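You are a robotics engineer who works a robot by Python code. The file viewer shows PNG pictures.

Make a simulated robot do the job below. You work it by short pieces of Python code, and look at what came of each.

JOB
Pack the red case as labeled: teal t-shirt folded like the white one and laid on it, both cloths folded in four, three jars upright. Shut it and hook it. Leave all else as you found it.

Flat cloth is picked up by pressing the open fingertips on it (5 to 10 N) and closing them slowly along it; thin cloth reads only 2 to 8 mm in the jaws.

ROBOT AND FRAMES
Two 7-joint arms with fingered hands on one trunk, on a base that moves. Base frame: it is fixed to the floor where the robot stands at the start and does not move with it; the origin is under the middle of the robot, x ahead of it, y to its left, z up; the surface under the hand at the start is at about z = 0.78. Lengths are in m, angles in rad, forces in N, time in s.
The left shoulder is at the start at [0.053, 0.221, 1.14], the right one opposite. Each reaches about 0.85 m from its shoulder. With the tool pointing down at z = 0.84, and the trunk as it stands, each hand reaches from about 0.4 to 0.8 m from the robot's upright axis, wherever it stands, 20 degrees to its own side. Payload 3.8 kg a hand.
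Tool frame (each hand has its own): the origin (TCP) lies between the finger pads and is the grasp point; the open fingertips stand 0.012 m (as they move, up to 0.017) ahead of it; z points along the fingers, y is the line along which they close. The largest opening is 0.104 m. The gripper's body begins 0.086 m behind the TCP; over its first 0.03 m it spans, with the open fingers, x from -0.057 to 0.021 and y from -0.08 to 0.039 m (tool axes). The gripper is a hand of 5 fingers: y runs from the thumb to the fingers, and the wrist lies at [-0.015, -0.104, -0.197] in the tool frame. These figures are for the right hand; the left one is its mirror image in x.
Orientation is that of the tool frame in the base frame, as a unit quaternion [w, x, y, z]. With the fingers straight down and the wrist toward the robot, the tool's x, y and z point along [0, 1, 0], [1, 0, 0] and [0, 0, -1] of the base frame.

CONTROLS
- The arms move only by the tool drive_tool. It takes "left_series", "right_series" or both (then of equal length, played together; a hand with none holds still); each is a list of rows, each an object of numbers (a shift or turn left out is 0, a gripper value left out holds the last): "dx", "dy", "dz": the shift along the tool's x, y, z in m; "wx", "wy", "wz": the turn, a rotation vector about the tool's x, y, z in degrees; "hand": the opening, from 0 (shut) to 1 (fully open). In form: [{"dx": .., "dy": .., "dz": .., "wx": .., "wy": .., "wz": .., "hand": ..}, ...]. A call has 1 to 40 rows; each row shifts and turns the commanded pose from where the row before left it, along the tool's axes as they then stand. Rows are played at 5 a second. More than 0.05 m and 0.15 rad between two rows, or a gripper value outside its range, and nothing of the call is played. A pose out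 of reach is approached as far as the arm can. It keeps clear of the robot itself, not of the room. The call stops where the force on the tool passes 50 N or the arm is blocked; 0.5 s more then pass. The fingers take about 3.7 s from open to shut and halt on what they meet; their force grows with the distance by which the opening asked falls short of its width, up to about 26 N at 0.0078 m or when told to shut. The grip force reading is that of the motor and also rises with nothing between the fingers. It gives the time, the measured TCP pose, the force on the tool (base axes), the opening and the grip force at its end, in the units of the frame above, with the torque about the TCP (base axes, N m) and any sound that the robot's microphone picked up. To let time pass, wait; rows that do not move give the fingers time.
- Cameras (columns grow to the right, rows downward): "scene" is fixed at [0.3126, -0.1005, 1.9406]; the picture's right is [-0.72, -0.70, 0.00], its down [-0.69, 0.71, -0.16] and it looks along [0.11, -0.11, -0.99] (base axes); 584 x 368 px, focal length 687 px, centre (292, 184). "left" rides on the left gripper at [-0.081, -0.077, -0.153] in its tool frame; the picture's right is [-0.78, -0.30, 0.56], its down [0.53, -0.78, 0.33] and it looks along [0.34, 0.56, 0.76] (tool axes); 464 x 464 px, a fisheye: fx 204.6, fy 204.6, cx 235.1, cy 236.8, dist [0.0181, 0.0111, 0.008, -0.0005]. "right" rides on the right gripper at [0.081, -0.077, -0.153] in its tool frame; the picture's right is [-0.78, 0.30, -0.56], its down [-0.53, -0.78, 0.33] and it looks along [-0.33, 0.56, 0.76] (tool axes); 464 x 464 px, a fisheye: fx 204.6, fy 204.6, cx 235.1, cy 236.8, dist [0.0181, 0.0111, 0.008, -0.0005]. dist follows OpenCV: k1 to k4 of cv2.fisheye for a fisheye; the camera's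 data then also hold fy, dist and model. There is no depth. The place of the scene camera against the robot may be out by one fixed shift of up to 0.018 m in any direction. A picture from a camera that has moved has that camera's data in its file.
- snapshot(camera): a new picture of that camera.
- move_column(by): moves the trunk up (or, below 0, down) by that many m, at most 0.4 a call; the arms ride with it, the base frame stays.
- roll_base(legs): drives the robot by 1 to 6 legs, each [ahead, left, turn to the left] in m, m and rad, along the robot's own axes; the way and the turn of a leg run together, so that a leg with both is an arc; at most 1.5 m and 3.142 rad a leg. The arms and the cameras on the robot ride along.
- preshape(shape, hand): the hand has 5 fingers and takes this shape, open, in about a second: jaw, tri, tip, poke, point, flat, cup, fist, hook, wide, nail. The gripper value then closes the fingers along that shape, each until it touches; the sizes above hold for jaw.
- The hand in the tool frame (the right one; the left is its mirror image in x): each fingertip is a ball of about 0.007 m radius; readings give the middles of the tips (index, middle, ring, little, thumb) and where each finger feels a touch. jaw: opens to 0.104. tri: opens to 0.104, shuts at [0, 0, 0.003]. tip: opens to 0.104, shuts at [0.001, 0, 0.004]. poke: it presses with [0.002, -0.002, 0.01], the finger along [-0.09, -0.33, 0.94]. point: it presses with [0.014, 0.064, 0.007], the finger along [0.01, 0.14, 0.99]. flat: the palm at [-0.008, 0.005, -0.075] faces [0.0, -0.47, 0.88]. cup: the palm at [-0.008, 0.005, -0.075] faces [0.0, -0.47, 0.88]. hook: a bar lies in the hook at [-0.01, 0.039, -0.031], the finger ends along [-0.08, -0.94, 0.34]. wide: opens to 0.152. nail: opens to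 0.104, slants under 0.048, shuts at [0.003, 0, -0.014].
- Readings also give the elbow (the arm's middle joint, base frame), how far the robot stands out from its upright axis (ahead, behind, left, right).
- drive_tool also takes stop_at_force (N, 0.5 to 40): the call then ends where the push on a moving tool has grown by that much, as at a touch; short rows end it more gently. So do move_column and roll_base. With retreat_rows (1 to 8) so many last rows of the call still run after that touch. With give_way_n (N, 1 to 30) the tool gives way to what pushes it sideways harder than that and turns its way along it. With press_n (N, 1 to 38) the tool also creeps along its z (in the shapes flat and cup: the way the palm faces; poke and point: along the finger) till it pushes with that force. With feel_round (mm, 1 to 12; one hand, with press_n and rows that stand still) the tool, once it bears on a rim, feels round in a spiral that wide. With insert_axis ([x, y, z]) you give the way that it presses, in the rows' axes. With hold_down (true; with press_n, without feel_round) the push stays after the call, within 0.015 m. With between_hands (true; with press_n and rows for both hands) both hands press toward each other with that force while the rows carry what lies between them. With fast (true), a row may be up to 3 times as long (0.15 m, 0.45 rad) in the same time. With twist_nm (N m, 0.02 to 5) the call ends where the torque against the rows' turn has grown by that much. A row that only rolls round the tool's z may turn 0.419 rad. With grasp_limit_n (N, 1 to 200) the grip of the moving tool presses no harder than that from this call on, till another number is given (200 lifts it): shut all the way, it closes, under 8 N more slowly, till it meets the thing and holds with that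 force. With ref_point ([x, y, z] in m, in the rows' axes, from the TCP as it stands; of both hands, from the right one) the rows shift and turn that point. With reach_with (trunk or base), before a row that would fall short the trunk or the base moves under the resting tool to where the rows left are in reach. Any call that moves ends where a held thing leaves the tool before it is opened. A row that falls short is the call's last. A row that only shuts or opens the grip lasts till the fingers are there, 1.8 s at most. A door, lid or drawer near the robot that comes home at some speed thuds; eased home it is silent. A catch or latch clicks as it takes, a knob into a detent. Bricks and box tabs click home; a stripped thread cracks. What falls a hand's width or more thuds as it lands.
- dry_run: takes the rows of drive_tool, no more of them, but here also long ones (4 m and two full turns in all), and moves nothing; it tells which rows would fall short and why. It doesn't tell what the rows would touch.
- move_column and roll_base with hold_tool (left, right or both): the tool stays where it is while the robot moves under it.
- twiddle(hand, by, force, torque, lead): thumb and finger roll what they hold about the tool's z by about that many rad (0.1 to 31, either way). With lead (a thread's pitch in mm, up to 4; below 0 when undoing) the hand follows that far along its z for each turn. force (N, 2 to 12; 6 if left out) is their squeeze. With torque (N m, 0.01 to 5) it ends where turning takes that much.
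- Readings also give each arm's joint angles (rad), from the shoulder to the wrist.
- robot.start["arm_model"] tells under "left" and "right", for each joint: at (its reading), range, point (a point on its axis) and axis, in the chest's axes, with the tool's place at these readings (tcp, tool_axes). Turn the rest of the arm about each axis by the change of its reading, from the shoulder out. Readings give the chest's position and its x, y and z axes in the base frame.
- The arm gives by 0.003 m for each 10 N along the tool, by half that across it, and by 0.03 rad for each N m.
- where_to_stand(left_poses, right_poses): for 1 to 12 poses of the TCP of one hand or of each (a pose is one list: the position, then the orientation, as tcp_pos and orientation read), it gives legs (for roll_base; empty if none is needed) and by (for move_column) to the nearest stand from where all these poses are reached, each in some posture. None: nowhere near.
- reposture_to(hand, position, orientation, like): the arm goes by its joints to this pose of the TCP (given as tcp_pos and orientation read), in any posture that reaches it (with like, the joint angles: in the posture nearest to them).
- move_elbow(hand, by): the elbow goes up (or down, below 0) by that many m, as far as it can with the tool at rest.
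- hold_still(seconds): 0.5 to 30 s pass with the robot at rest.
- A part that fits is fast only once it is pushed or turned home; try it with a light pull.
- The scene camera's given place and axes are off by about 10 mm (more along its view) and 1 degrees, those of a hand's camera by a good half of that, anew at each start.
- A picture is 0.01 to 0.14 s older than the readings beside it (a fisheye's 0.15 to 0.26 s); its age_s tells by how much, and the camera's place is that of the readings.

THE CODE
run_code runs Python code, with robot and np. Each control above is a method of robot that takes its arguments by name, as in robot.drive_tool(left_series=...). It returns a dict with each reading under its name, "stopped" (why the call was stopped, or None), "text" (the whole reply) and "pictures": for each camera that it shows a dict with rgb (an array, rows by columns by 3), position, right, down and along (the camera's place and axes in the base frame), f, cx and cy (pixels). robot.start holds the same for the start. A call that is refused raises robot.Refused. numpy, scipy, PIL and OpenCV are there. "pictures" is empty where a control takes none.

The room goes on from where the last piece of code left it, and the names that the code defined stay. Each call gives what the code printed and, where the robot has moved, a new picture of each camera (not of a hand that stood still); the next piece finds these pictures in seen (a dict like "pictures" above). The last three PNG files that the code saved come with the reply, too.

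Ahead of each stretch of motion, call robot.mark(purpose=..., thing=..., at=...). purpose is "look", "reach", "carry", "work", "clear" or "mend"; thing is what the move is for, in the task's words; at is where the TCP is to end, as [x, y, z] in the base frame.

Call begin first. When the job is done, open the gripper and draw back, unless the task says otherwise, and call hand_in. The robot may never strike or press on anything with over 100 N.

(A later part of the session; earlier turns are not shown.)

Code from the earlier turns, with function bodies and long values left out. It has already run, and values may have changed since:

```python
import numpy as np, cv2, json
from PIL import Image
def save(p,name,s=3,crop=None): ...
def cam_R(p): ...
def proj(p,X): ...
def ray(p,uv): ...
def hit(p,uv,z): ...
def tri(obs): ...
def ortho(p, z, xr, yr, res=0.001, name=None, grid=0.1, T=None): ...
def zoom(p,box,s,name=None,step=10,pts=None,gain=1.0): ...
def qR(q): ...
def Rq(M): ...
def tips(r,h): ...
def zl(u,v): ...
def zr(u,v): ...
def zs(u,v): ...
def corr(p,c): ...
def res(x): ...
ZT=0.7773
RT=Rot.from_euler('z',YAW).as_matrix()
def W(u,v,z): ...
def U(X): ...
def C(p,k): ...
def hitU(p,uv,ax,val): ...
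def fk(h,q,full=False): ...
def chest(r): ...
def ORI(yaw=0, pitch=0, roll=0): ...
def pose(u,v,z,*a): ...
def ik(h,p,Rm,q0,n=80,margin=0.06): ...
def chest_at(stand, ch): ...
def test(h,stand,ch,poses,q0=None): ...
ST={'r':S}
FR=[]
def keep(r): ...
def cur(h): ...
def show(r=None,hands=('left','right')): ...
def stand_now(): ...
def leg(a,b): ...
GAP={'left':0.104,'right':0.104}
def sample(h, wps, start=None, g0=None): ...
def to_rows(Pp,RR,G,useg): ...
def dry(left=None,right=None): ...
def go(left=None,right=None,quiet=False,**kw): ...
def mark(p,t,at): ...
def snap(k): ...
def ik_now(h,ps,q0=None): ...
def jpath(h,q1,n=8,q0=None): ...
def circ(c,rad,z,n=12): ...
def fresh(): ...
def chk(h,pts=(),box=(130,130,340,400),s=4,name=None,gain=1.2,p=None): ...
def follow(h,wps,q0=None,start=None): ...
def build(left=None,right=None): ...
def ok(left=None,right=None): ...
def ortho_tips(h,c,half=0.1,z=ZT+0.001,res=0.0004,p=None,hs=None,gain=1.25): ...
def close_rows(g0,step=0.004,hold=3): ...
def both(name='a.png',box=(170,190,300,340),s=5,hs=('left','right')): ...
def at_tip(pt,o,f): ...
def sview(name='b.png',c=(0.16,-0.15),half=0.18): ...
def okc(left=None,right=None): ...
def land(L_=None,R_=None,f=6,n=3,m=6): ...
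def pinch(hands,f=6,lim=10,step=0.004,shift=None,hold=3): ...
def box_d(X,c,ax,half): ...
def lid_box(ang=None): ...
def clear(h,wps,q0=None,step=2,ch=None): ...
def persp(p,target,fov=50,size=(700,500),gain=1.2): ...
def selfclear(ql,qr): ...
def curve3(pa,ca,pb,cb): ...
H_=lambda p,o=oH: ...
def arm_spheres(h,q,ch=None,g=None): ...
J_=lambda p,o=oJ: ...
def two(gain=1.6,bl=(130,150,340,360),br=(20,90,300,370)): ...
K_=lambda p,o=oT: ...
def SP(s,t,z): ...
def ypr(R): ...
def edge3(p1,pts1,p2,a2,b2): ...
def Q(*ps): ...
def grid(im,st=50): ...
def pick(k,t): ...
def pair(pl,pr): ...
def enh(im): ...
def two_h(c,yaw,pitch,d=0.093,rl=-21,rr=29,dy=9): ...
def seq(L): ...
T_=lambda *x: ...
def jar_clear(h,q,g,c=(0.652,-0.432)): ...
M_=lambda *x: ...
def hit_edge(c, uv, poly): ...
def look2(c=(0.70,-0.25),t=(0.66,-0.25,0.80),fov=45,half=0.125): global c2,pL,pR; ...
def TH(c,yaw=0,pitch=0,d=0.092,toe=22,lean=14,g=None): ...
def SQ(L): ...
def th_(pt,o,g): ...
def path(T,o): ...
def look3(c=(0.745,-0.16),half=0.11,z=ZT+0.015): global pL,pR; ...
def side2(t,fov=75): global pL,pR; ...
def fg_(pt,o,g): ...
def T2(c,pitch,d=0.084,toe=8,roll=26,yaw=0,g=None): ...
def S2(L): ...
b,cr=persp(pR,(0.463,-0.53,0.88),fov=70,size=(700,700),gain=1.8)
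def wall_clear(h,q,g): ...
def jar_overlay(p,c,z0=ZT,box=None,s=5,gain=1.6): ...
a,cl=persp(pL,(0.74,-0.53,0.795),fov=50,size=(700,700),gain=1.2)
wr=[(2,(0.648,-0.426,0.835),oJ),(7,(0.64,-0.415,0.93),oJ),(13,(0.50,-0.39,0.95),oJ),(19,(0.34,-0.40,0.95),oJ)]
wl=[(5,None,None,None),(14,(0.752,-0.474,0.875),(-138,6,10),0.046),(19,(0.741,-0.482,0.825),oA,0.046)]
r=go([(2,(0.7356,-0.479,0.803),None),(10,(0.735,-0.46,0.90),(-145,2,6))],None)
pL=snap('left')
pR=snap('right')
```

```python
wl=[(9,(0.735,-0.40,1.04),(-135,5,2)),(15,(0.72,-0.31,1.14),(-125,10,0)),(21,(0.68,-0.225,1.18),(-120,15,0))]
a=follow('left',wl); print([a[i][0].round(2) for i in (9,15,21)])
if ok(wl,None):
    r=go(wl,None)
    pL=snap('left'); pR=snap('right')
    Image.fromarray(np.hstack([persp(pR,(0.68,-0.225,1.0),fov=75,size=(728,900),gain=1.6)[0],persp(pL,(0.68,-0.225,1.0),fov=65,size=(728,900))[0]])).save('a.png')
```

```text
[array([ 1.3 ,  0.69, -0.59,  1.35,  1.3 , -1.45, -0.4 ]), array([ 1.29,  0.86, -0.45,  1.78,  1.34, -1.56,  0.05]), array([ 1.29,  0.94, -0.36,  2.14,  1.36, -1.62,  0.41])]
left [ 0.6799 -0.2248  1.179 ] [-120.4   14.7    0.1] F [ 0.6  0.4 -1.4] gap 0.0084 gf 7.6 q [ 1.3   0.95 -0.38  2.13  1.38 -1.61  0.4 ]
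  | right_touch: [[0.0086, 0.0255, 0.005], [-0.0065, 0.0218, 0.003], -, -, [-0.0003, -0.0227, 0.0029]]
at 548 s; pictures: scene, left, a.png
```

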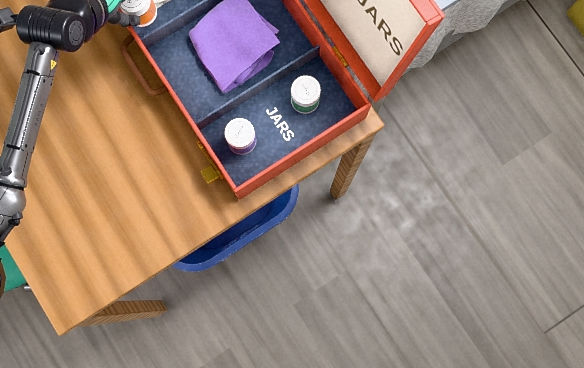

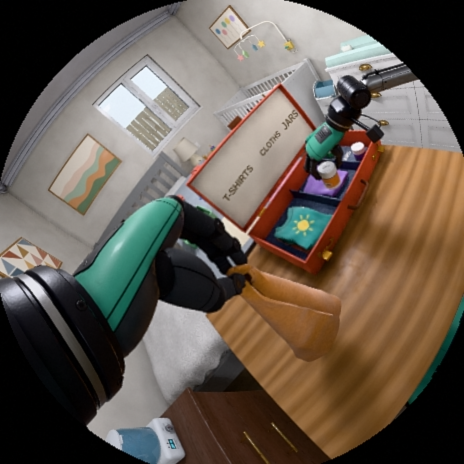

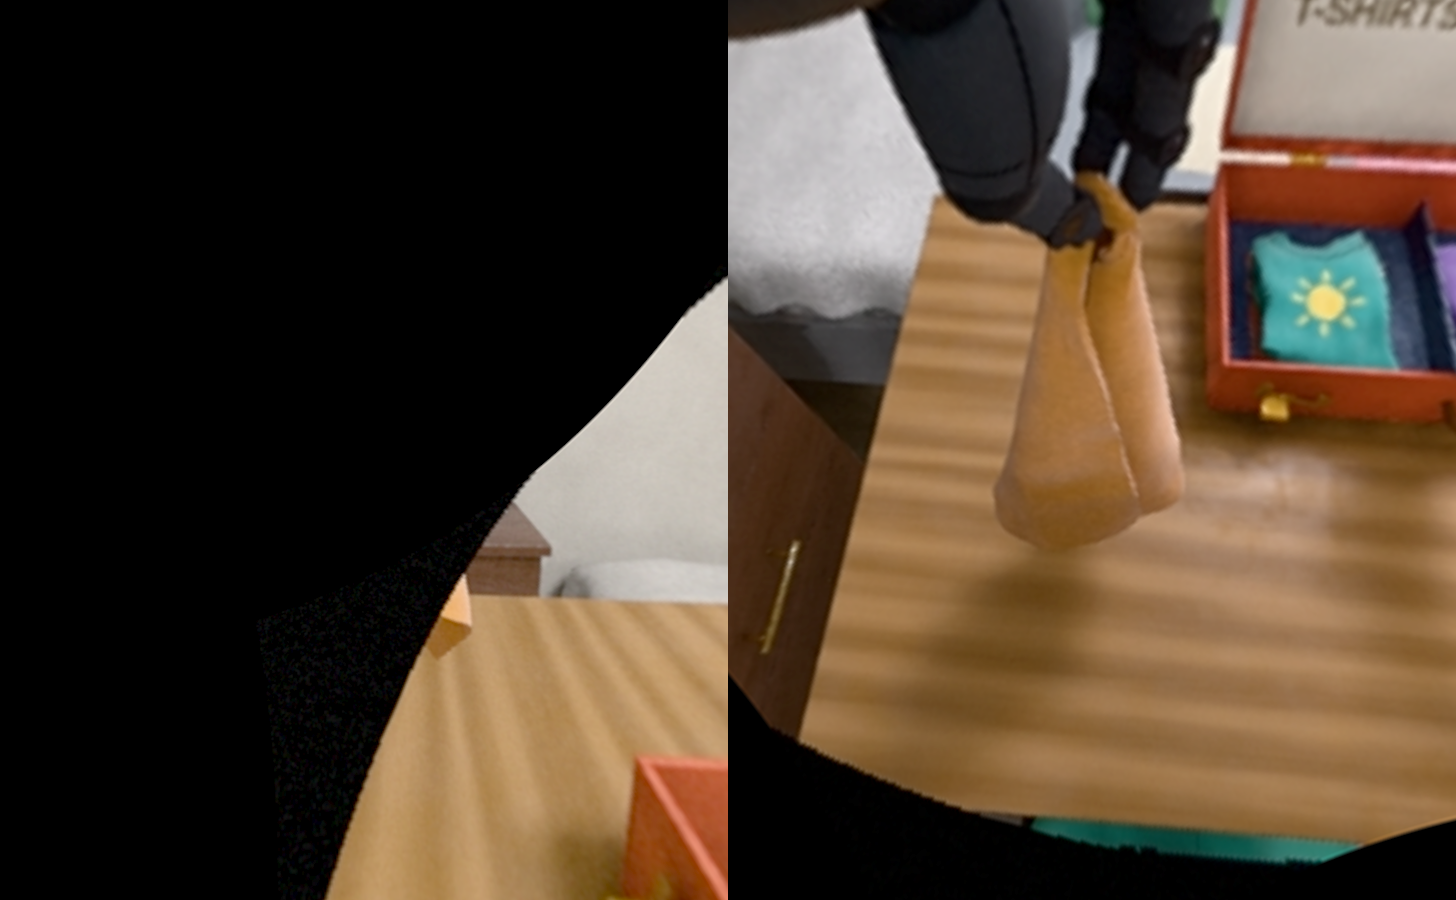

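```python
lg=leg(stand_now(),(0.30,0.234,-90)); print(lg)
mark('carry','jar',(0.14,-0.40,0.948))
r=keep(robot.roll_base(legs=[lg])); show(r); print(stand_now())
pS=snap('scene'); pR=snap('right'); pL=snap('left')
def jar_pts(c,z0):
    th=np.linspace(0,2*np.pi,24,endpoint=False)
    return np.array([W(c[0]+0.025*np.cos(t),c[1]+0.025*np.sin(t),z) for z in (z0,z0+0.063) for t in th])
tc=U(cur('right')[0])
P=np.vstack([jar_pts((0.103,-0.548),0.784),jar_pts((0.103,-0.430),0.784),jar_pts(tc[:2],tc[2]-0.044)])
zoom(pR,(130,200,330,400),4.5,'a.png',20,proj(pR,P),1.6);
```

```text
[-4.016517844958881e-05, -0.1990795260946839, -0.006471824790199053]
left [ 0.4783 -0.2259  1.1793] [-120.4   14.9    0. ] F [ 0.4  0.6 -1.2] gap 0.0081 gf 8.1 q [ 1.3   0.95 -0.37  2.14  1.38 -1.61  0.41]
right [ 0.1367 -0.3997  0.9478] [-40.3   6.2 -18. ] F [ 0.6  1.  -0.8] gap 0.0398 gf 12.3 q [ 1.51  0.88 -1.33  1.64  1.23 -0.87 -0.15]
  | right_touch: [[0.0074, 0.0249, 0.0036], [-0.0067, 0.0217, 0.0031], -, -, [0.0009, -0.0217, 0.003]]
(np.float64(0.29753768612707565), np.float64(0.23467131340269473), np.float64(-89.97296643085194))
at 551 s; pictures: scene, right, left, a.png
```

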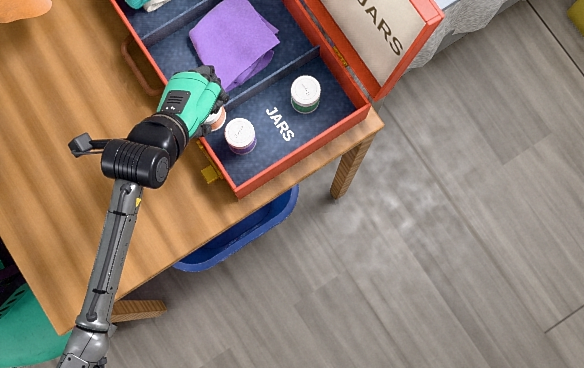

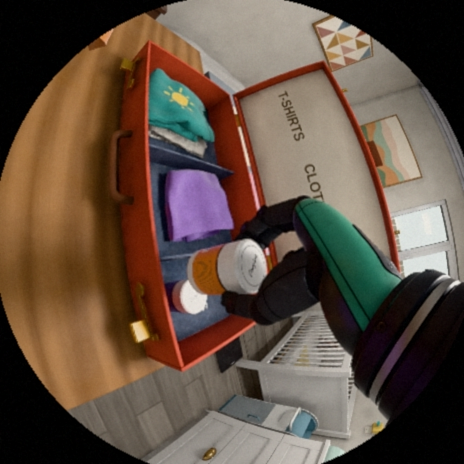

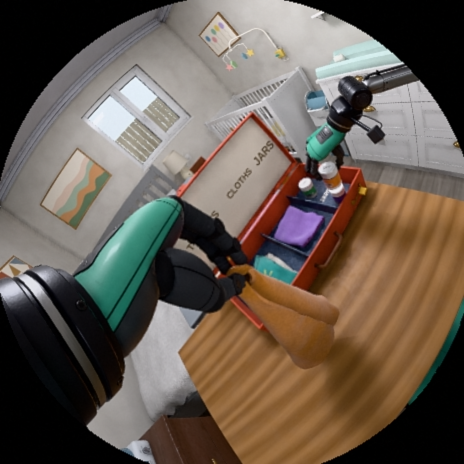

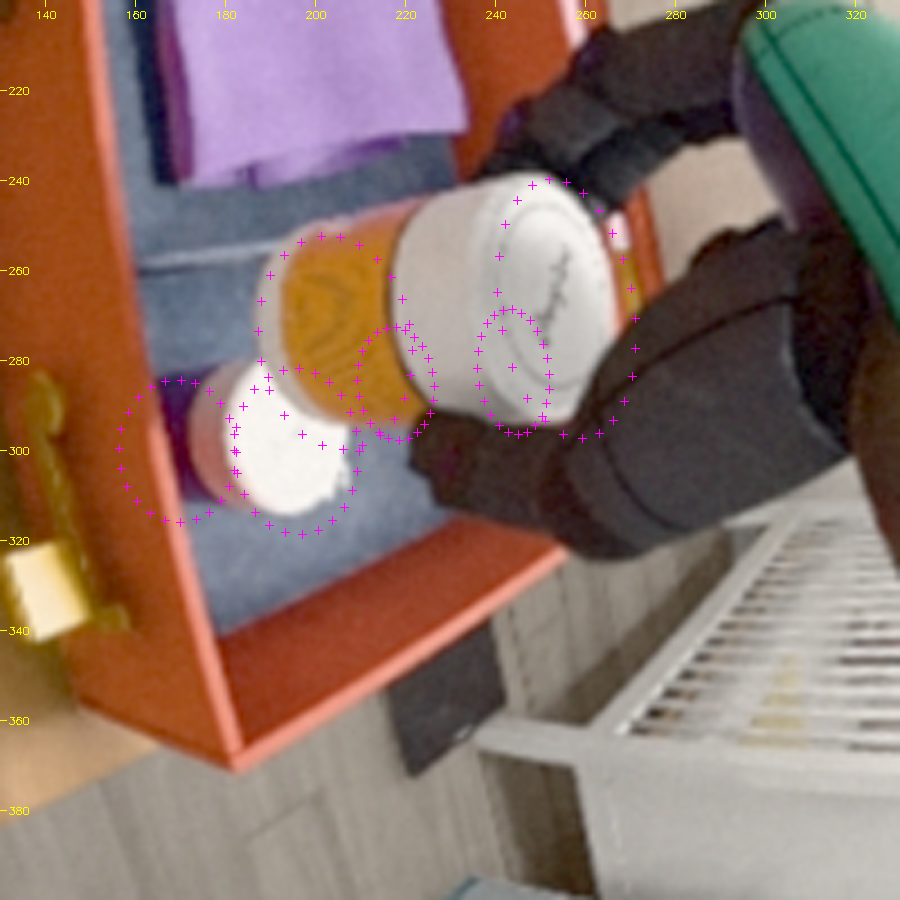

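```python
oJ2=(-35,6,-18)
mark('carry','jar',(0.106,-0.488,0.828))
r=go(None,[(5,(0.113,-0.47,0.935),oJ2),(9,(0.106,-0.488,0.90),oJ2)])
pS=snap('scene'); pR=snap('right'); pL=snap('left')
tc=U(cur('right')[0])
P=np.vstack([jar_pts((0.106,-0.548),0.784),jar_pts((0.106,-0.428),0.784),jar_pts(tc[:2],tc[2]-0.044)])
m=proj(pL,P).mean(0)
Image.fromarray(np.hstack([zoom(pR,(130,190,310,370),4.5,None,20,proj(pR,P),1.6),zoom(pL,(m[0]-45,m[1]-45,m[0]+45,m[1]+45),9,None,20,proj(pL,P)[::2],1.3)])).save('a.png')
```

```text
right [ 0.1058 -0.4883  0.8993] [-34.9   6.3 -17.8] F [ 0.7  1.  -0.7] gap 0.0398 gf 12.3 q [ 1.44  0.62 -1.24  1.04  1.52 -0.81 -0.75]
  | right_touch: [[0.0081, 0.0238, 0.0036], [-0.006, 0.0217, 0.0024], -, -, [0.0012, -0.0222, 0.0032]]
at 554 s; pictures: scene, right, a.png
```

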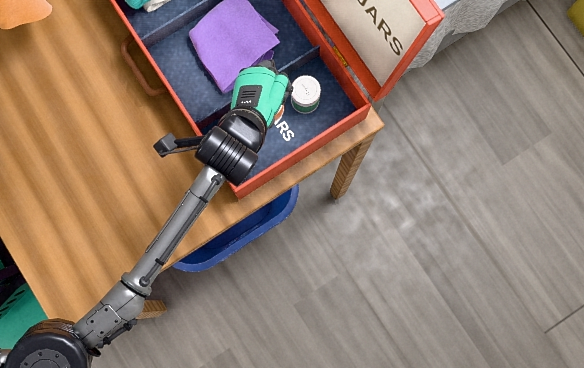

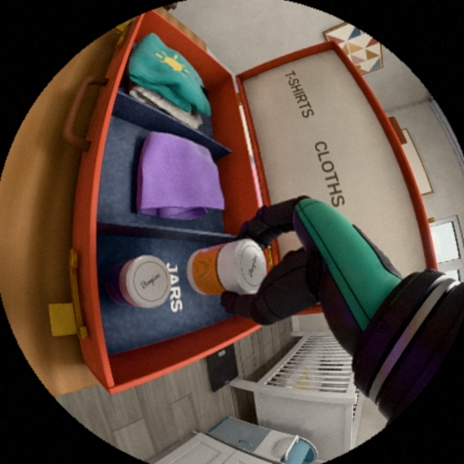

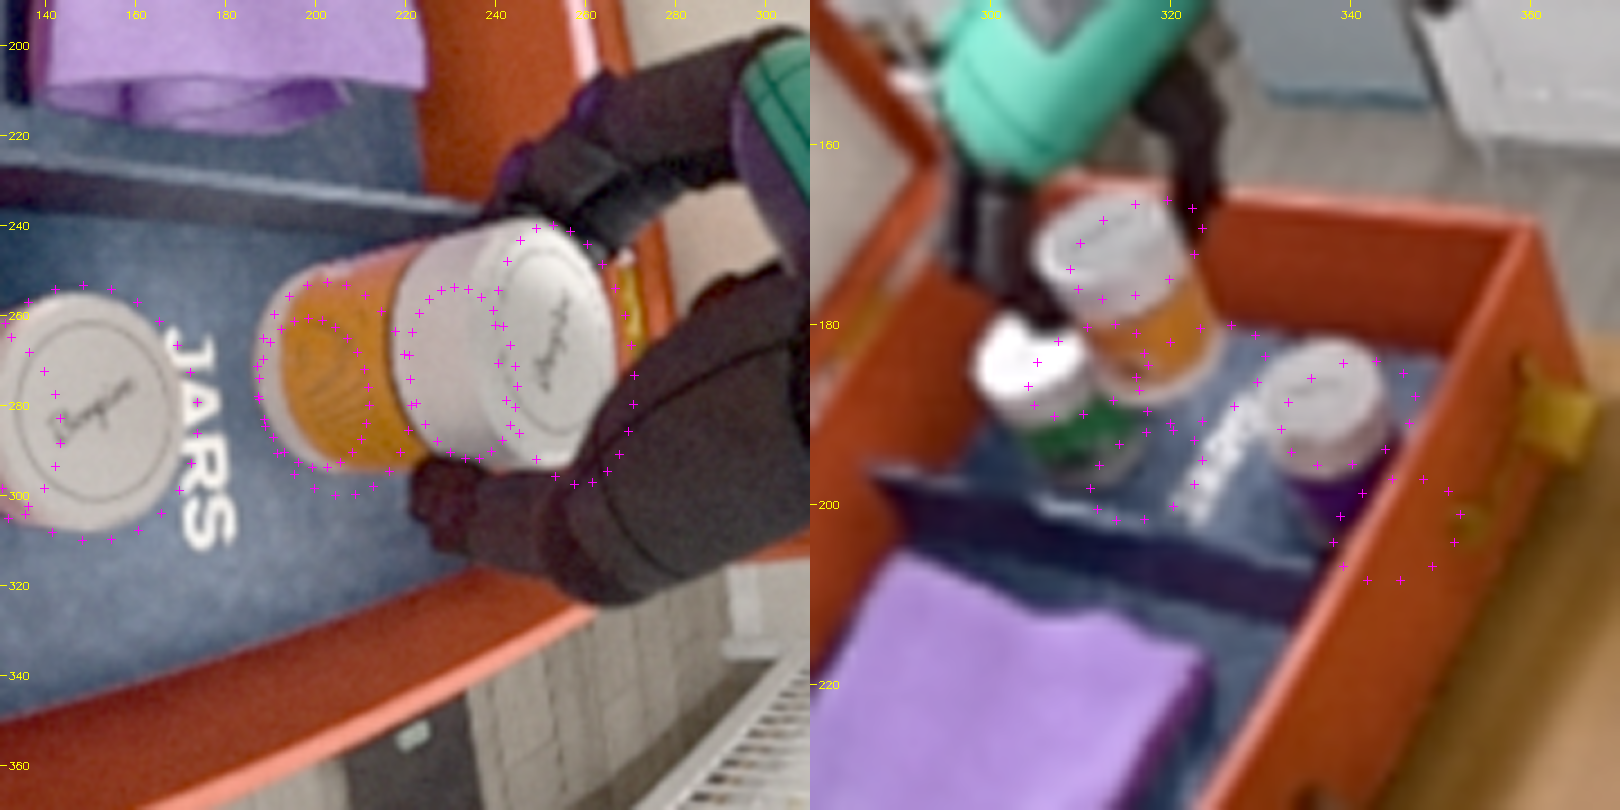

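```python
r=go(None,[(6,(0.106,-0.4875,0.842),oJ2)],quiet=True)
r=go(None,[(6,(0.106,-0.4875,0.822),oJ2)],stop_at_force=2.5)
pR=snap('right'); pL=snap('left')
Image.fromarray(np.hstack([zoom(pR,(110,190,310,370),4.5,None,20,None,1.6),zoom(pL,(m[0]-45,m[1]-45,m[0]+45,m[1]+45),9,None,20,None,1.3)])).save('a.png')
```

```text
STOPPED: stopped in row 6 (right hand): the force on the tool changed by as much as was asked; the commanded pose now lies on the row's line, as far along as the tool got
right [ 0.1054 -0.4876  0.8277] [-35.3   6.1 -17.9] F [ 0.8  0.5 -0.8] gap 0.0412 gf 11.8 q [ 1.34  0.57 -1.26  0.96  1.54 -0.7  -0.84]
  | right_touch: [[0.0074, 0.025, 0.0033], [-0.0067, 0.0221, 0.0031], -, -, [-0.0003, -0.0215, 0.0033]]
at 559 s; pictures: scene, right, a.png
```

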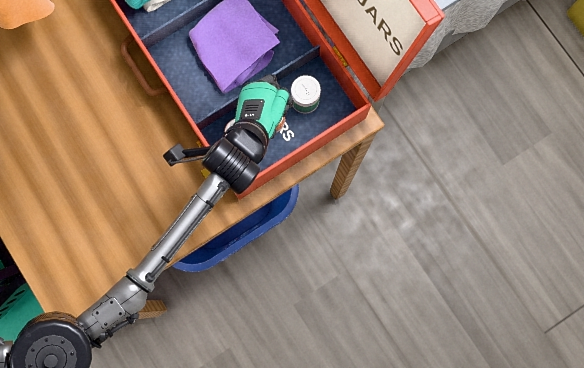

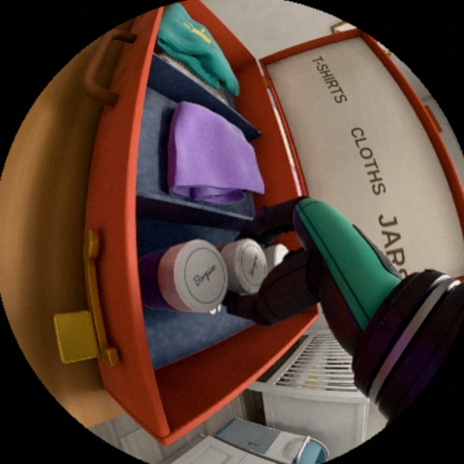

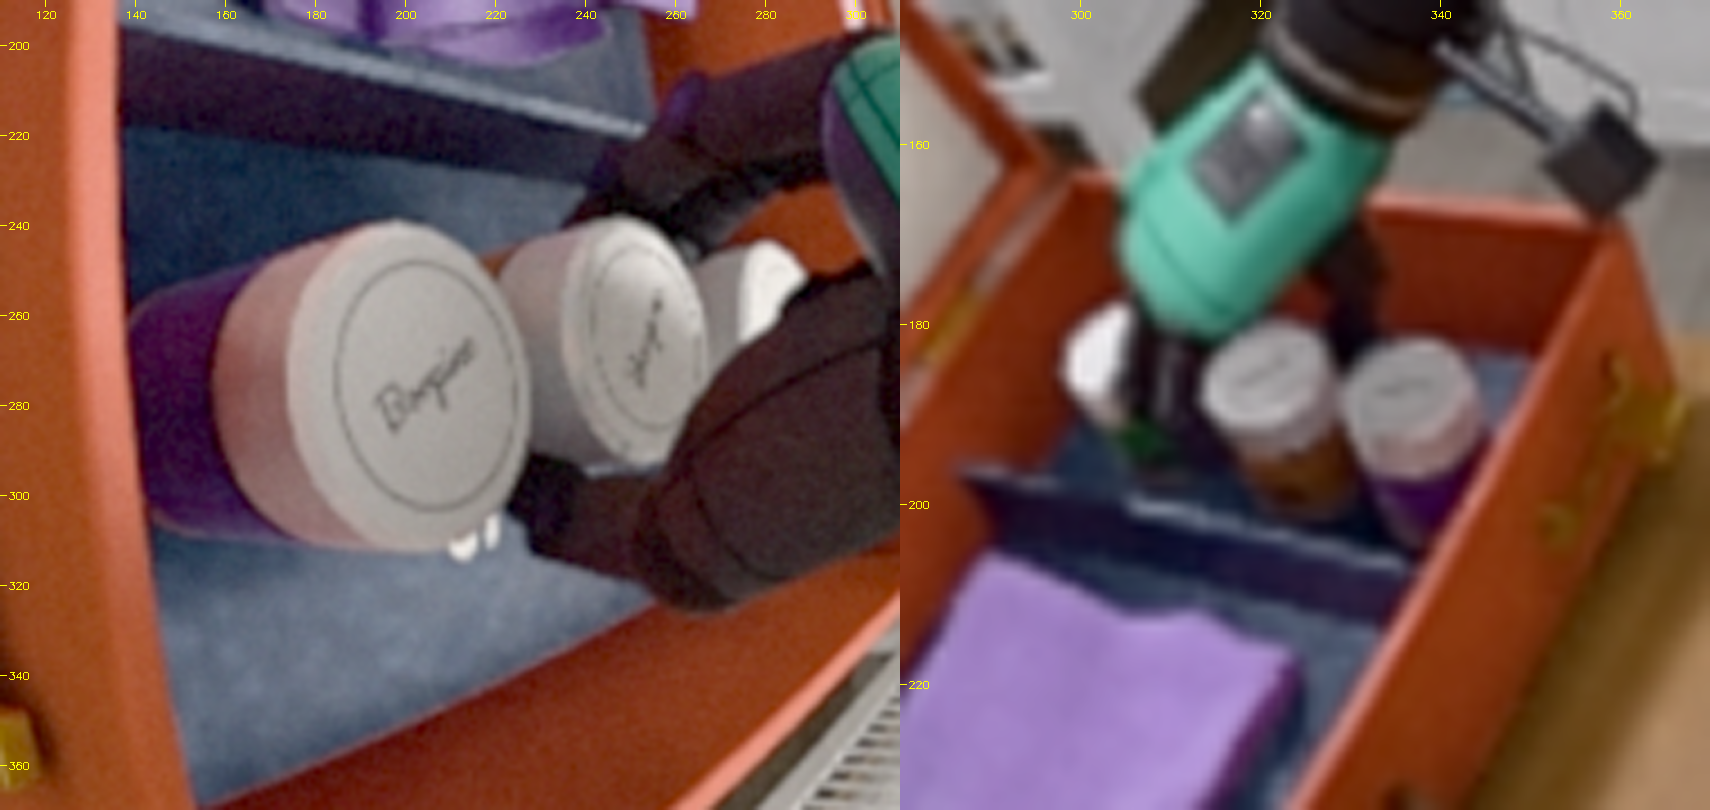

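```python
GAP['right']=0.041
wr=[(3,None,None,0.058),(4,None,None,0.058),(10,(0.105,-0.486,0.90),oJ2,0.058),(17,(0.18,-0.36,0.95),(-60,4,10),0.05),(26,(0.33,-0.21,0.95),(-85,0,50),0.045)]
b=follow('right',wr); ql=np.array(ST['r']['left_joint angles'])
for i in range(0,27,3): print(i,b[i][0].round(2),round(b[i][1],3),selfclear(ql,b[i][0]),wall_clear('right',b[i][0],0.058)[0])
print(b[-1][0].round(2),ok(None,wr))
```

```text
0 [ 1.34  0.57 -1.26  0.95  1.55 -0.69 -0.84] 0.0 (np.float64(0.342), 'upper', 'upper') (0.017, 'side-')
3 [ 1.34  0.57 -1.26  0.95  1.55 -0.69 -0.84] 0.0 (np.float64(0.342), 'upper', 'upper') (0.017, 'side-')
6 [ 1.36  0.58 -1.27  0.98  1.54 -0.72 -0.81] 0.0 (np.float64(0.342), 'upper', 'upper') (0.017, 'side-')
9 [ 1.43  0.62 -1.26  1.05  1.52 -0.79 -0.75] 0.0 (np.float64(0.342), 'upper', 'upper') (0.033, 'side-')
12 [ 1.47  0.68 -1.27  1.18  1.49 -0.85 -0.56] 0.0 (np.float64(0.342), 'upper', 'upper') (0.061, 'side-')
15 [ 1.49  0.8  -1.28  1.48  1.43 -0.93 -0.03] 0.0 (np.float64(0.286), 'finger', 'cam') (0.067, 'front')
18 [ 1.46  0.89 -1.27  1.73  1.39 -0.92  0.42] 0.0 (np.float64(0.246), 'finger', 'cam') (0.07, 'front')
21 [ 1.34  0.97 -1.26  2.01  1.22 -0.78  0.96] 0.0 (np.float64(0.219), 'finger', 'cam') (0.069, 'front')
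24 [ 1.19  0.95 -1.23  2.21  0.87 -0.72  1.51] 0.0 (np.float64(0.205), 'finger', 'cam') (0.103, 'front')
[ 1.13  0.93 -1.22  2.25  0.76 -0.73  1.65] True
at 559 s; pictures: scene
```

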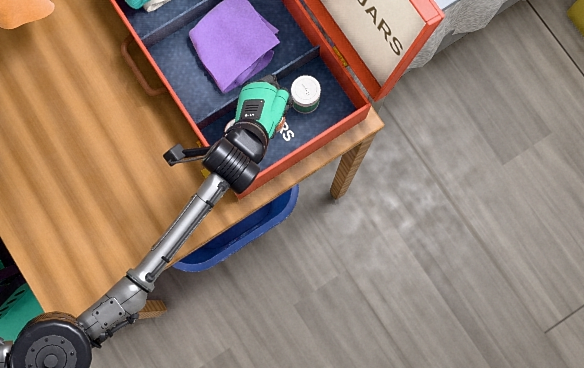

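```python
mark('clear','jar',(0.105,-0.486,0.90))
r=go(None,[(3,None,None,0.058),(4,None,None,0.058),(10,(0.105,-0.486,0.905),oJ2,0.058)],quiet=True)
mark('reach','orange cloth',(0.33,-0.21,0.95))
r=go(None,[(7,(0.18,-0.36,0.95),(-60,4,10),0.05),(16,(0.33,-0.21,0.95),(-85,0,50),0.045)])
pL=snap('left'); pR=snap('right'); pS=snap('scene')
def hang(t=(0.478,-0.226,0.99)):
    global cr,cl
    b,cr=persp(pR,t,fov=65,size=(750,950),gain=1.5); a,cl=persp(pL,t,fov=45,size=(750,950))
    Image.fromarray(np.hstack([grid(b),grid(a)])).save('a.png')
hang()
```

```text
right [ 0.3316 -0.2105  0.9506] [-85.3  -0.5  49.8] F [0.2 0.6 0.5] gap 0.0454 gf 0.1 q [ 1.14  0.92 -1.21  2.25  0.77 -0.75  1.66]
at 566 s; pictures: scene, right, a.png
```

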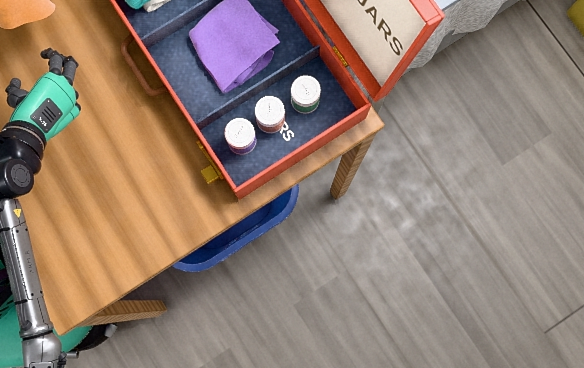

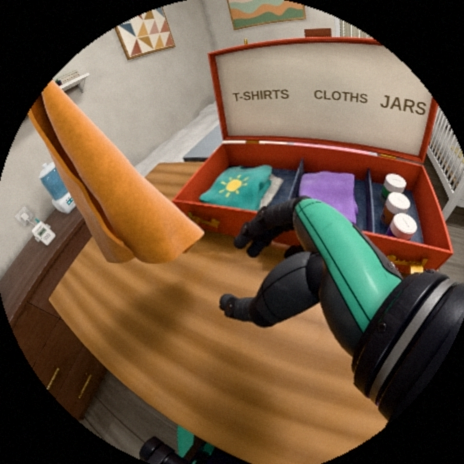

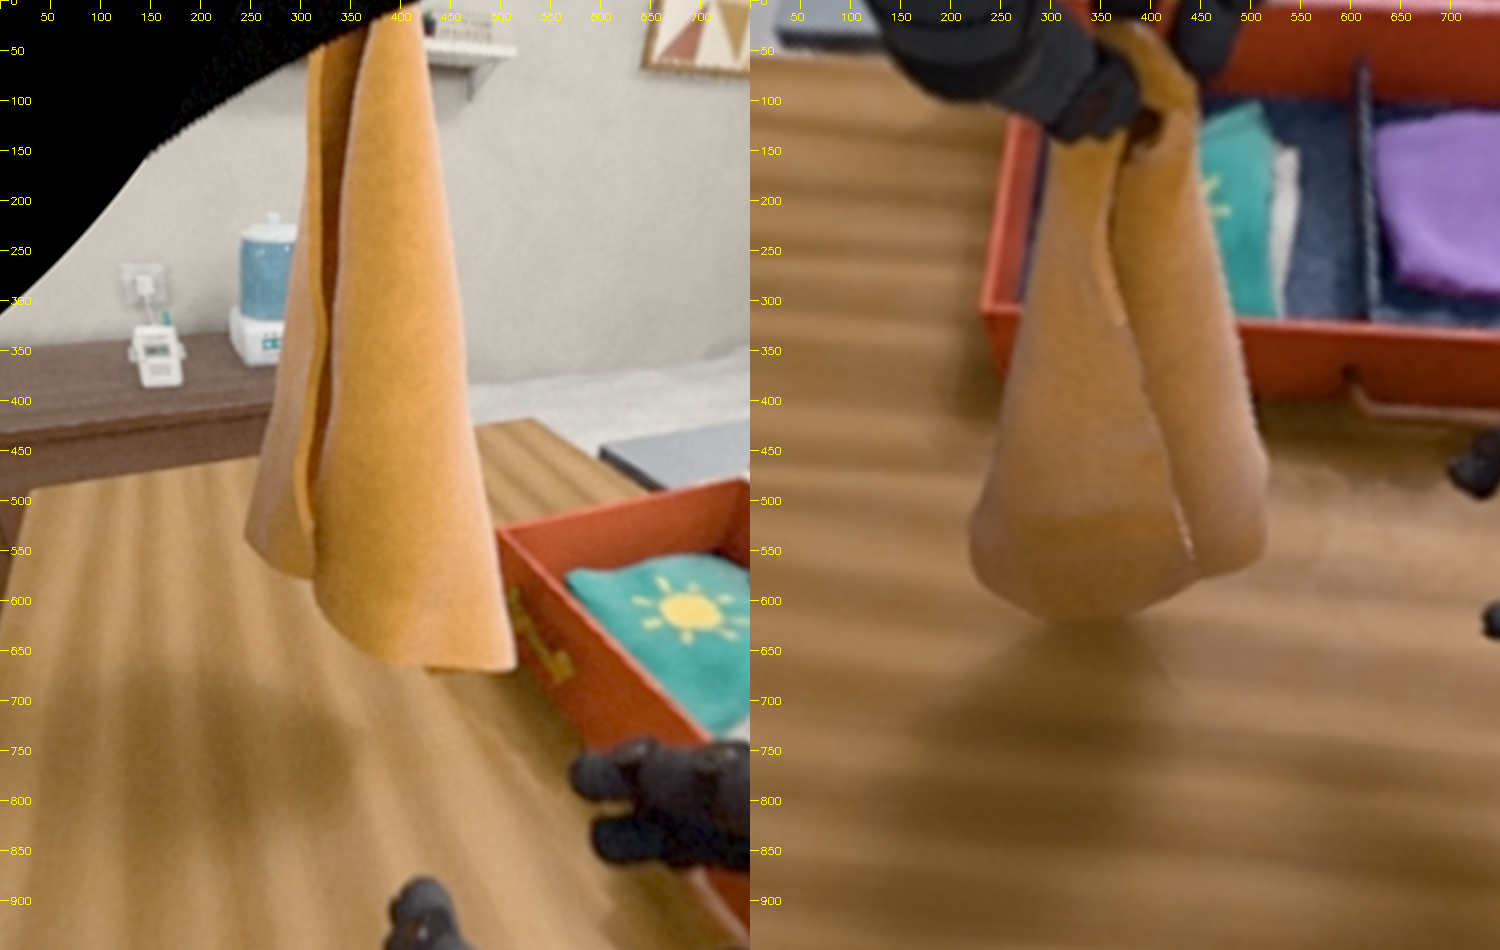

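```python
def match(c1,uv,c2,poly):
    best=None; o=c1['position']; d=ray(c1,uv); o2=c2['position']
    for t in np.linspace(0,len(poly)-1,400):
        i=min(int(t),len(poly)-2); q=np.array(poly[i],float)*(1-(t-i))+np.array(poly[i+1],float)*(t-i)
        e=ray(c2,q); n=np.cross(d,e); dist=abs((o2-o)@n)/np.linalg.norm(n)
        if best is None or dist<best[0]:
            s=np.linalg.lstsq(np.c_[d,-e],o2-o,rcond=None)[0]; best=(round(dist,4),U(o+s[0]*d).round(4),q.round(0))
    return best
polyL=[(372,150),(362,230),(378,320),(400,390),(420,470),(436,530),(446,577)]
for uv in [(317,60),(318,200),(322,340),(308,430),(300,480),(308,525),(313,578)]: print(uv,match(cr,uv,cl,polyL))
print(U(cl['position']),U(cr['position']))
# left camera check: where it sees the right fingertips
T=tips(ST['r'],'right'); print(proj(cl,T[[0,1,4]]).round(0))
p=pick('right',551.3) if any(f[0]=='right' and abs(f[2]['clock']-551.3)<0.6 for f in FR) else None
a,ca=persp(pR,(0.478,-0.21,0.95),fov=32,size=(700,700),gain=1.5)
b,cb=persp(pS,(0.478,-0.226,0.95),fov=14,size=(700,700),gain=1.0)
Image.fromarray(np.hstack([grid(a),grid(b)])).save('a.png')
```

```text
(317, 60) (np.float64(0.0001), array([ 0.4774, -0.2064,  1.1401]), array([371., 281.]))
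(318, 200) (np.float64(0.0001), array([ 0.4701, -0.2027,  1.1011]), array([399., 386.]))
(322, 340) (np.float64(0.0001), array([ 0.4626, -0.1998,  1.0567]), array([420., 469.]))
(308, 430) (np.float64(0.0), array([ 0.4551, -0.1909,  1.0266]), array([437., 533.]))
(300, 480) (np.float64(0.0), array([ 0.4514, -0.1858,  1.0089]), array([444., 566.]))
(308, 525) (np.float64(0.0005), array([ 0.4494, -0.1873,  0.9902]), array([446., 577.]))
(313, 578) (np.float64(0.0075), array([ 0.4481, -0.1876,  0.9658]), array([446., 577.]))
[ 0.4675 -0.0884  1.3045] [ 0.2643 -0.1415  1.1121]
[[701. 504.]
 [717. 513.]
 [738. 650.]]
at 566 s; pictures: a.png
```

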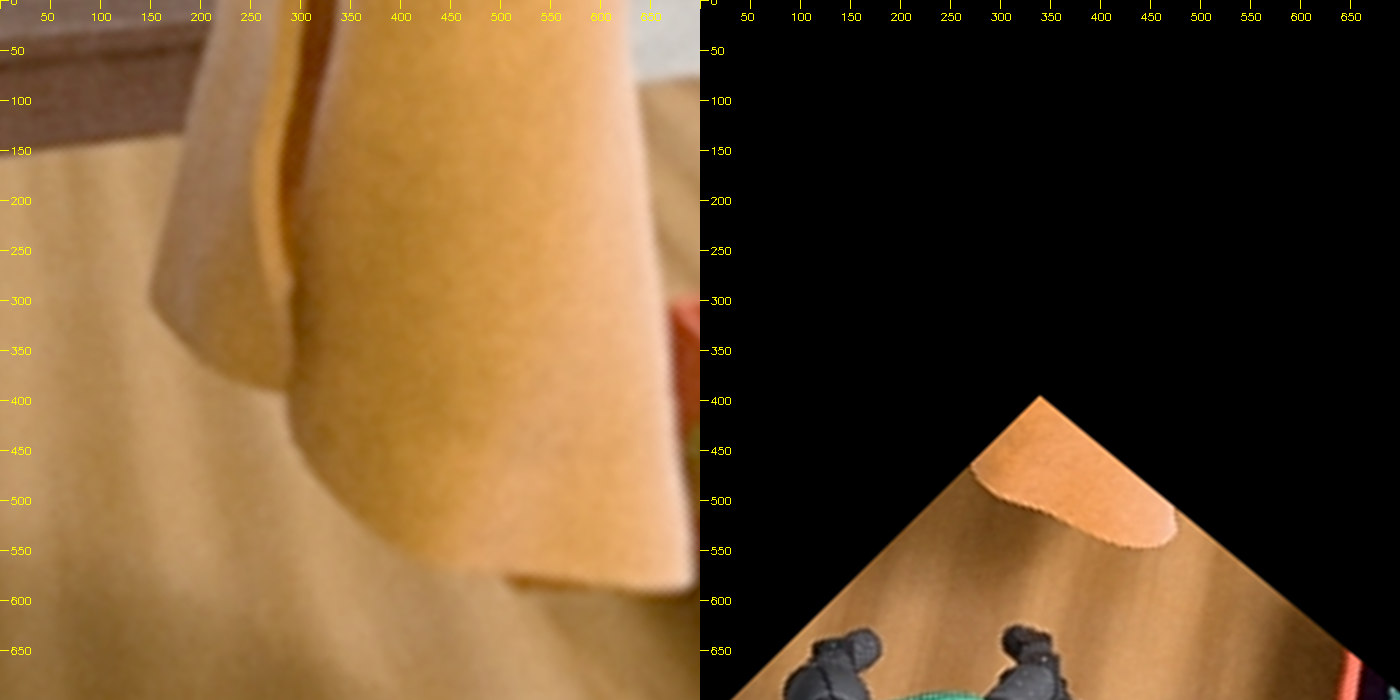

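```python
print([ (np.round(j['range'],2).tolist()) for j in (robot.start['arm_model']['right']['joints'] if 'joints' in robot.start['arm_model']['right'] else robot.start['arm_model']['right']) if isinstance(j,dict)] if True else '')
polyS=[(372,150),(362,230),(378,320),(400,390),(420,470),(436,530),(446,577)]
E=np.array([0.4701,-0.2027,1.1011]); dd=E-U(cr['position']); print(dd/np.linalg.norm(dd))
for uv in [(326,200),(344,200),(328,130),(352,130),(326,270),(338,270)]:
    o=U(cr['position']); d=ray(cr,uv)@RT; print(uv,(o+d*(0.47-o[0])/d[0]).round(4))
for oS in [(-107,0,70),(-107,0,55),(-100,15,65),(-107,-10,65)]:
    g_=0.03
    w=[(8,fg_((0.44,-0.203,1.115),oS,g_),oS,g_),(12,fg_((0.485,-0.216,1.098),oS,g_),oS,g_),(20,fg_((0.47,-0.195,0.975),oS,g_),oS,g_)]
    b=follow('right',w); print(oS,[ (b[i][0].round(2).tolist(),round(b[i][1],3),selfclear(ql,b[i][0])) for i in (12,20)])
```

```text
[]
[ 0.9573 -0.2845 -0.0514]
(326, 200) [ 0.47   -0.2054  1.1011]
(344, 200) [ 0.47   -0.2117  1.1009]
(328, 130) [ 0.47   -0.2069  1.1211]
(352, 130) [ 0.47   -0.2149  1.1212]
(326, 270) [ 0.47   -0.2045  1.079 ]
(338, 270) [ 0.47   -0.2089  1.0787]
(-107, 0, 70) [([1.22, 0.22, -1.19, 2.18, 0.13, -1.39, 2.36], np.float64(0.0), (np.float64(0.044), 'finger', 'finger')), ([1.0, 0.37, -1.42, 2.21, -0.21, -1.21, 2.51], np.float64(0.0), (np.float64(0.165), 'finger', 'cam'))]
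(-107, 0, 55) [([1.45, 0.16, -1.21, 2.09, 0.45, -1.56, 2.28], np.float64(0.0), (np.float64(0.008), 'cam', 'cam')), ([1.26, 0.29, -1.46, 2.18, 0.15, -1.43, 2.41], np.float64(0.0), (np.float64(0.125), 'finger', 'cam'))]
(-100, 15, 65) [([1.19, 0.29, -1.21, 2.2, 0.05, -1.23, 2.12], np.float64(0.0), (np.float64(0.032), 'finger', 'finger')), ([0.95, 0.42, -1.41, 2.2, -0.33, -1.06, 2.28], np.float64(0.0), (np.float64(0.153), 'finger', 'finger'))]
(-107, -10, 65) [([1.36, 0.21, -1.16, 2.13, 0.44, -1.45, 2.43], np.float64(0.0), (np.float64(0.037), 'cam', 'cam')), ([1.14, 0.36, -1.39, 2.21, 0.12, -1.29, 2.54], np.float64(0.0), (np.float64(0.131), 'finger', 'cam'))]
at 566 s; pictures: none, as the robot has not moved
```

```python
oS=(-107,0,72); g_=0.03
wr=[(5,fg_((0.39,-0.205,1.03),oS,0.036),(-97,0,62),0.036),(11,fg_((0.44,-0.2013,1.110),oS,g_),oS,g_)]
b=follow('right',wr); print([selfclear(ql,b[i][0])[0] for i in range(12)])
if ok(None,wr):
    mark('reach','orange cloth',wr[-1][1])
    r=go(None,wr)
    pL=snap('left'); pR=snap('right')
    def hang2(t,fr=60,fl=45):
        global cr,cl
        b,cr=persp(pR,t,fov=fr,size=(750,850),gain=1.5); a,cl=persp(pL,t,fov=fl,size=(750,850))
        for im,c in((b,cr),(a,cl)):
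            for q in proj(c,tips(ST['r'],'right')[[0,1,4]]): cv2.drawMarker(im,(int(q[0]),int(q[1])),(255,0,255),cv2.MARKER_CROSS,9,1)
        Image.fromarray(np.hstack([grid(b),grid(a)])).save('a.png')
    hang2((0.47,-0.205,1.09)); print(U(pR['position']))
```

```text
[np.float64(0.2), np.float64(0.198), np.float64(0.194), np.float64(0.183), np.float64(0.159), np.float64(0.138), np.float64(0.119), np.float64(0.099), np.float64(0.08), np.float64(0.064), np.float64(0.052), np.float64(0.048)]
right [ 0.4425 -0.1785  1.1114] [-106.8    0.3   72.1] F [0.  1.2 0.4] gap 0.0319 gf 0.1 q [ 1.12  0.34 -1.1   2.36  0.14 -1.4   2.31]
[ 0.3529 -0.0711  1.2362]
at 568 s; pictures: scene, right, a.png
```

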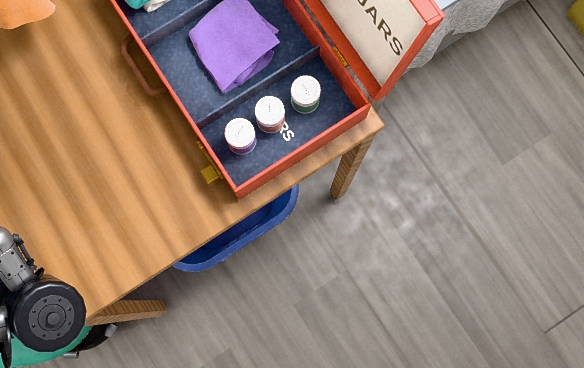

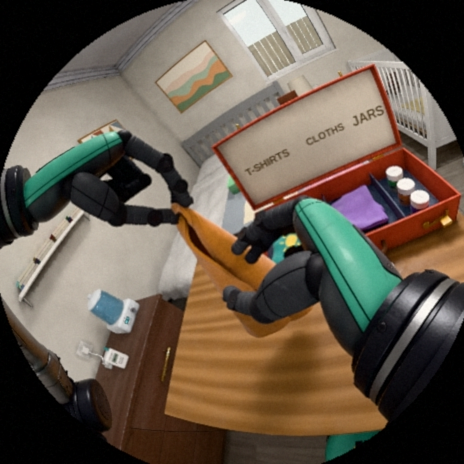

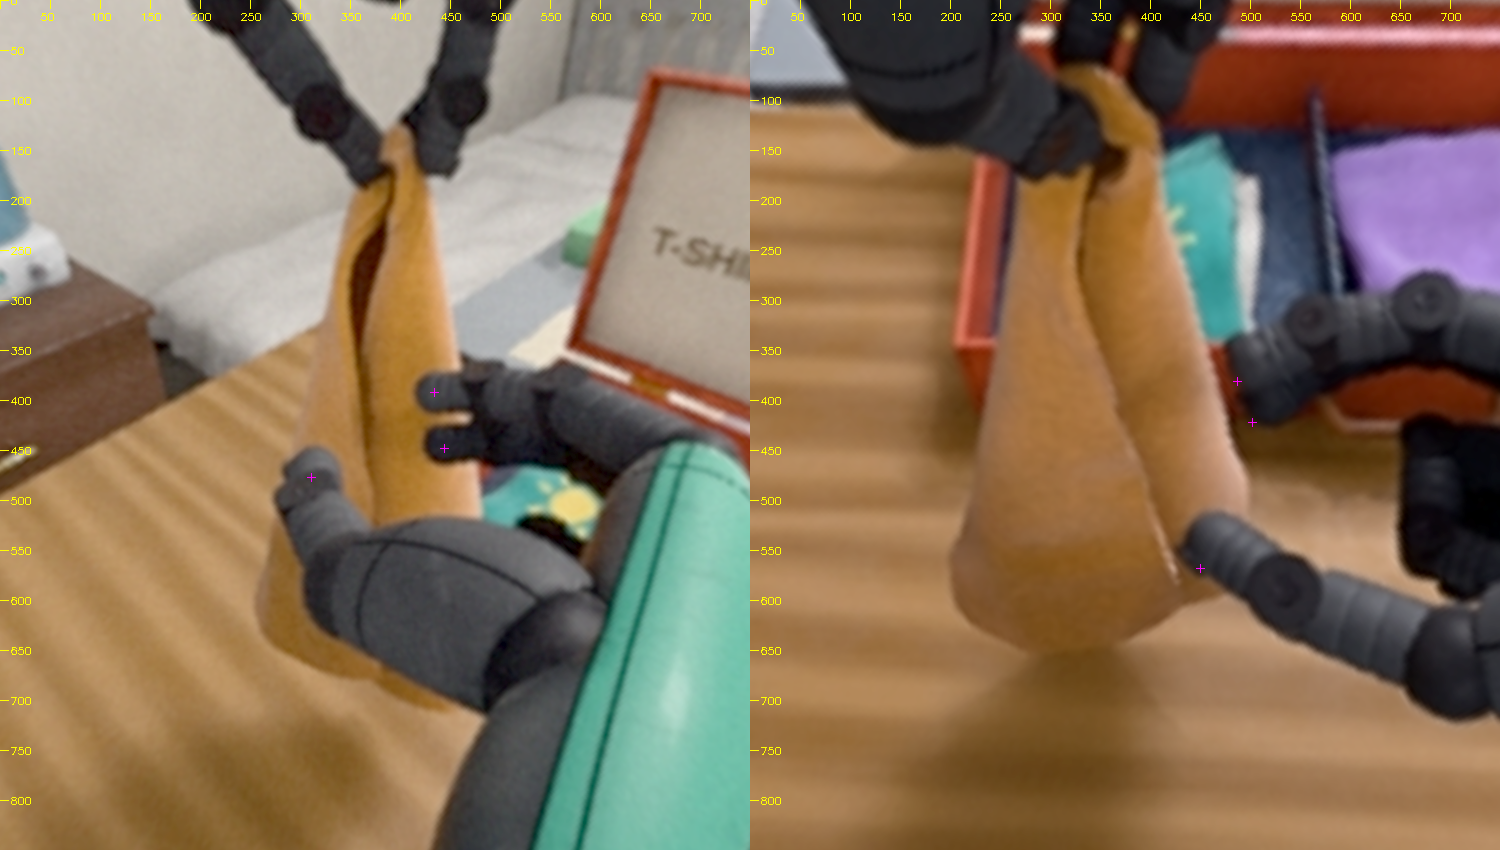

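```python
T=tips(ST['r'],'right')
offs=[]
for X,uv in [(T[0],(503,358)),(T[4],(463,540))]:
    d=ray(cl,uv); o=cl['position']; offs.append(X-(o+d*((X-o)@d)))
off=np.mean(offs,0); print([ (o@RT).round(4) for o in offs])
cl2=dict(cl); cl2['position']=cl['position']+off
polyL=[(337,185),(328,240),(332,300),(352,370),(378,450),(405,525),(428,585),(433,603)]
for uv in [(352,262),(350,290),(354,330),(358,380),(364,440),(372,510)]: print(uv,match(cr,uv,cl2,polyL))
# the near roll's outline beside the slot, at the edge's range
for uv in [(383,240),(376,270),(367,300),(362,330)]:
    o=U(cr['position']); d=ray(cr,uv)@RT; print(uv,(o+d*(0.474-o[0])/d[0]).round(4))
print([U(x).round(4) for x in T[[0,1,4]]])
```

```text
[array([ 0.0035,  0.0044, -0.0034]), array([ 0.0026,  0.0059, -0.0026])]
(352, 262) (np.float64(0.0), array([ 0.4833, -0.2092,  1.1464]), array([329., 256.]))
(350, 290) (np.float64(0.0), array([ 0.4832, -0.2079,  1.1372]), array([331., 286.]))
(354, 330) (np.float64(0.0001), array([ 0.4821, -0.2082,  1.1227]), array([338., 322.]))
(358, 380) (np.float64(0.0001), array([ 0.4793, -0.2066,  1.1043]), array([352., 369.]))
(364, 440) (np.float64(0.0001), array([ 0.4748, -0.2044,  1.0806]), array([369., 422.]))
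(372, 510) (np.float64(0.0001), array([ 0.4691, -0.2022,  1.0492]), array([388., 478.]))
(383, 240) [ 0.474  -0.2132  1.1549]
(376, 270) [ 0.474  -0.21    1.1463]
(367, 300) [ 0.474  -0.2058  1.1378]
(362, 330) [ 0.474  -0.2033  1.1281]
[array([ 0.4431, -0.2015,  1.1196]), array([ 0.4373, -0.2005,  1.1011]), array([ 0.4519, -0.1576,  1.1105])]
at 568 s; pictures: none, as the robot has not moved
```

```python
g_=0.026
wr=[(3,fg_((0.462,-0.2075,1.116),oS,g_),oS,g_),(9,fg_((0.492,-0.2165,1.115),oS,g_),oS,g_)]
b=follow('right',wr); print([selfclear(ql,b[i][0]) for i in (3,9)])
mark('reach','orange cloth',wr[-1][1])
r=go(None,wr)
pL=snap('left'); pR=snap('right'); hang2((0.48,-0.205,1.09))
```

```text
[(np.float64(0.034), 'finger', 'finger'), (np.float64(0.027), 'finger', 'finger')]
right [ 0.494  -0.1966  1.1161] [-106.9   -0.2   72.2] F [-0.3  0.5  0.2] gap 0.0244 gf 0.0 q [ 1.18  0.17 -1.14  2.17  0.11 -1.38  2.32]
at 571 s; pictures: scene, right, a.png
```

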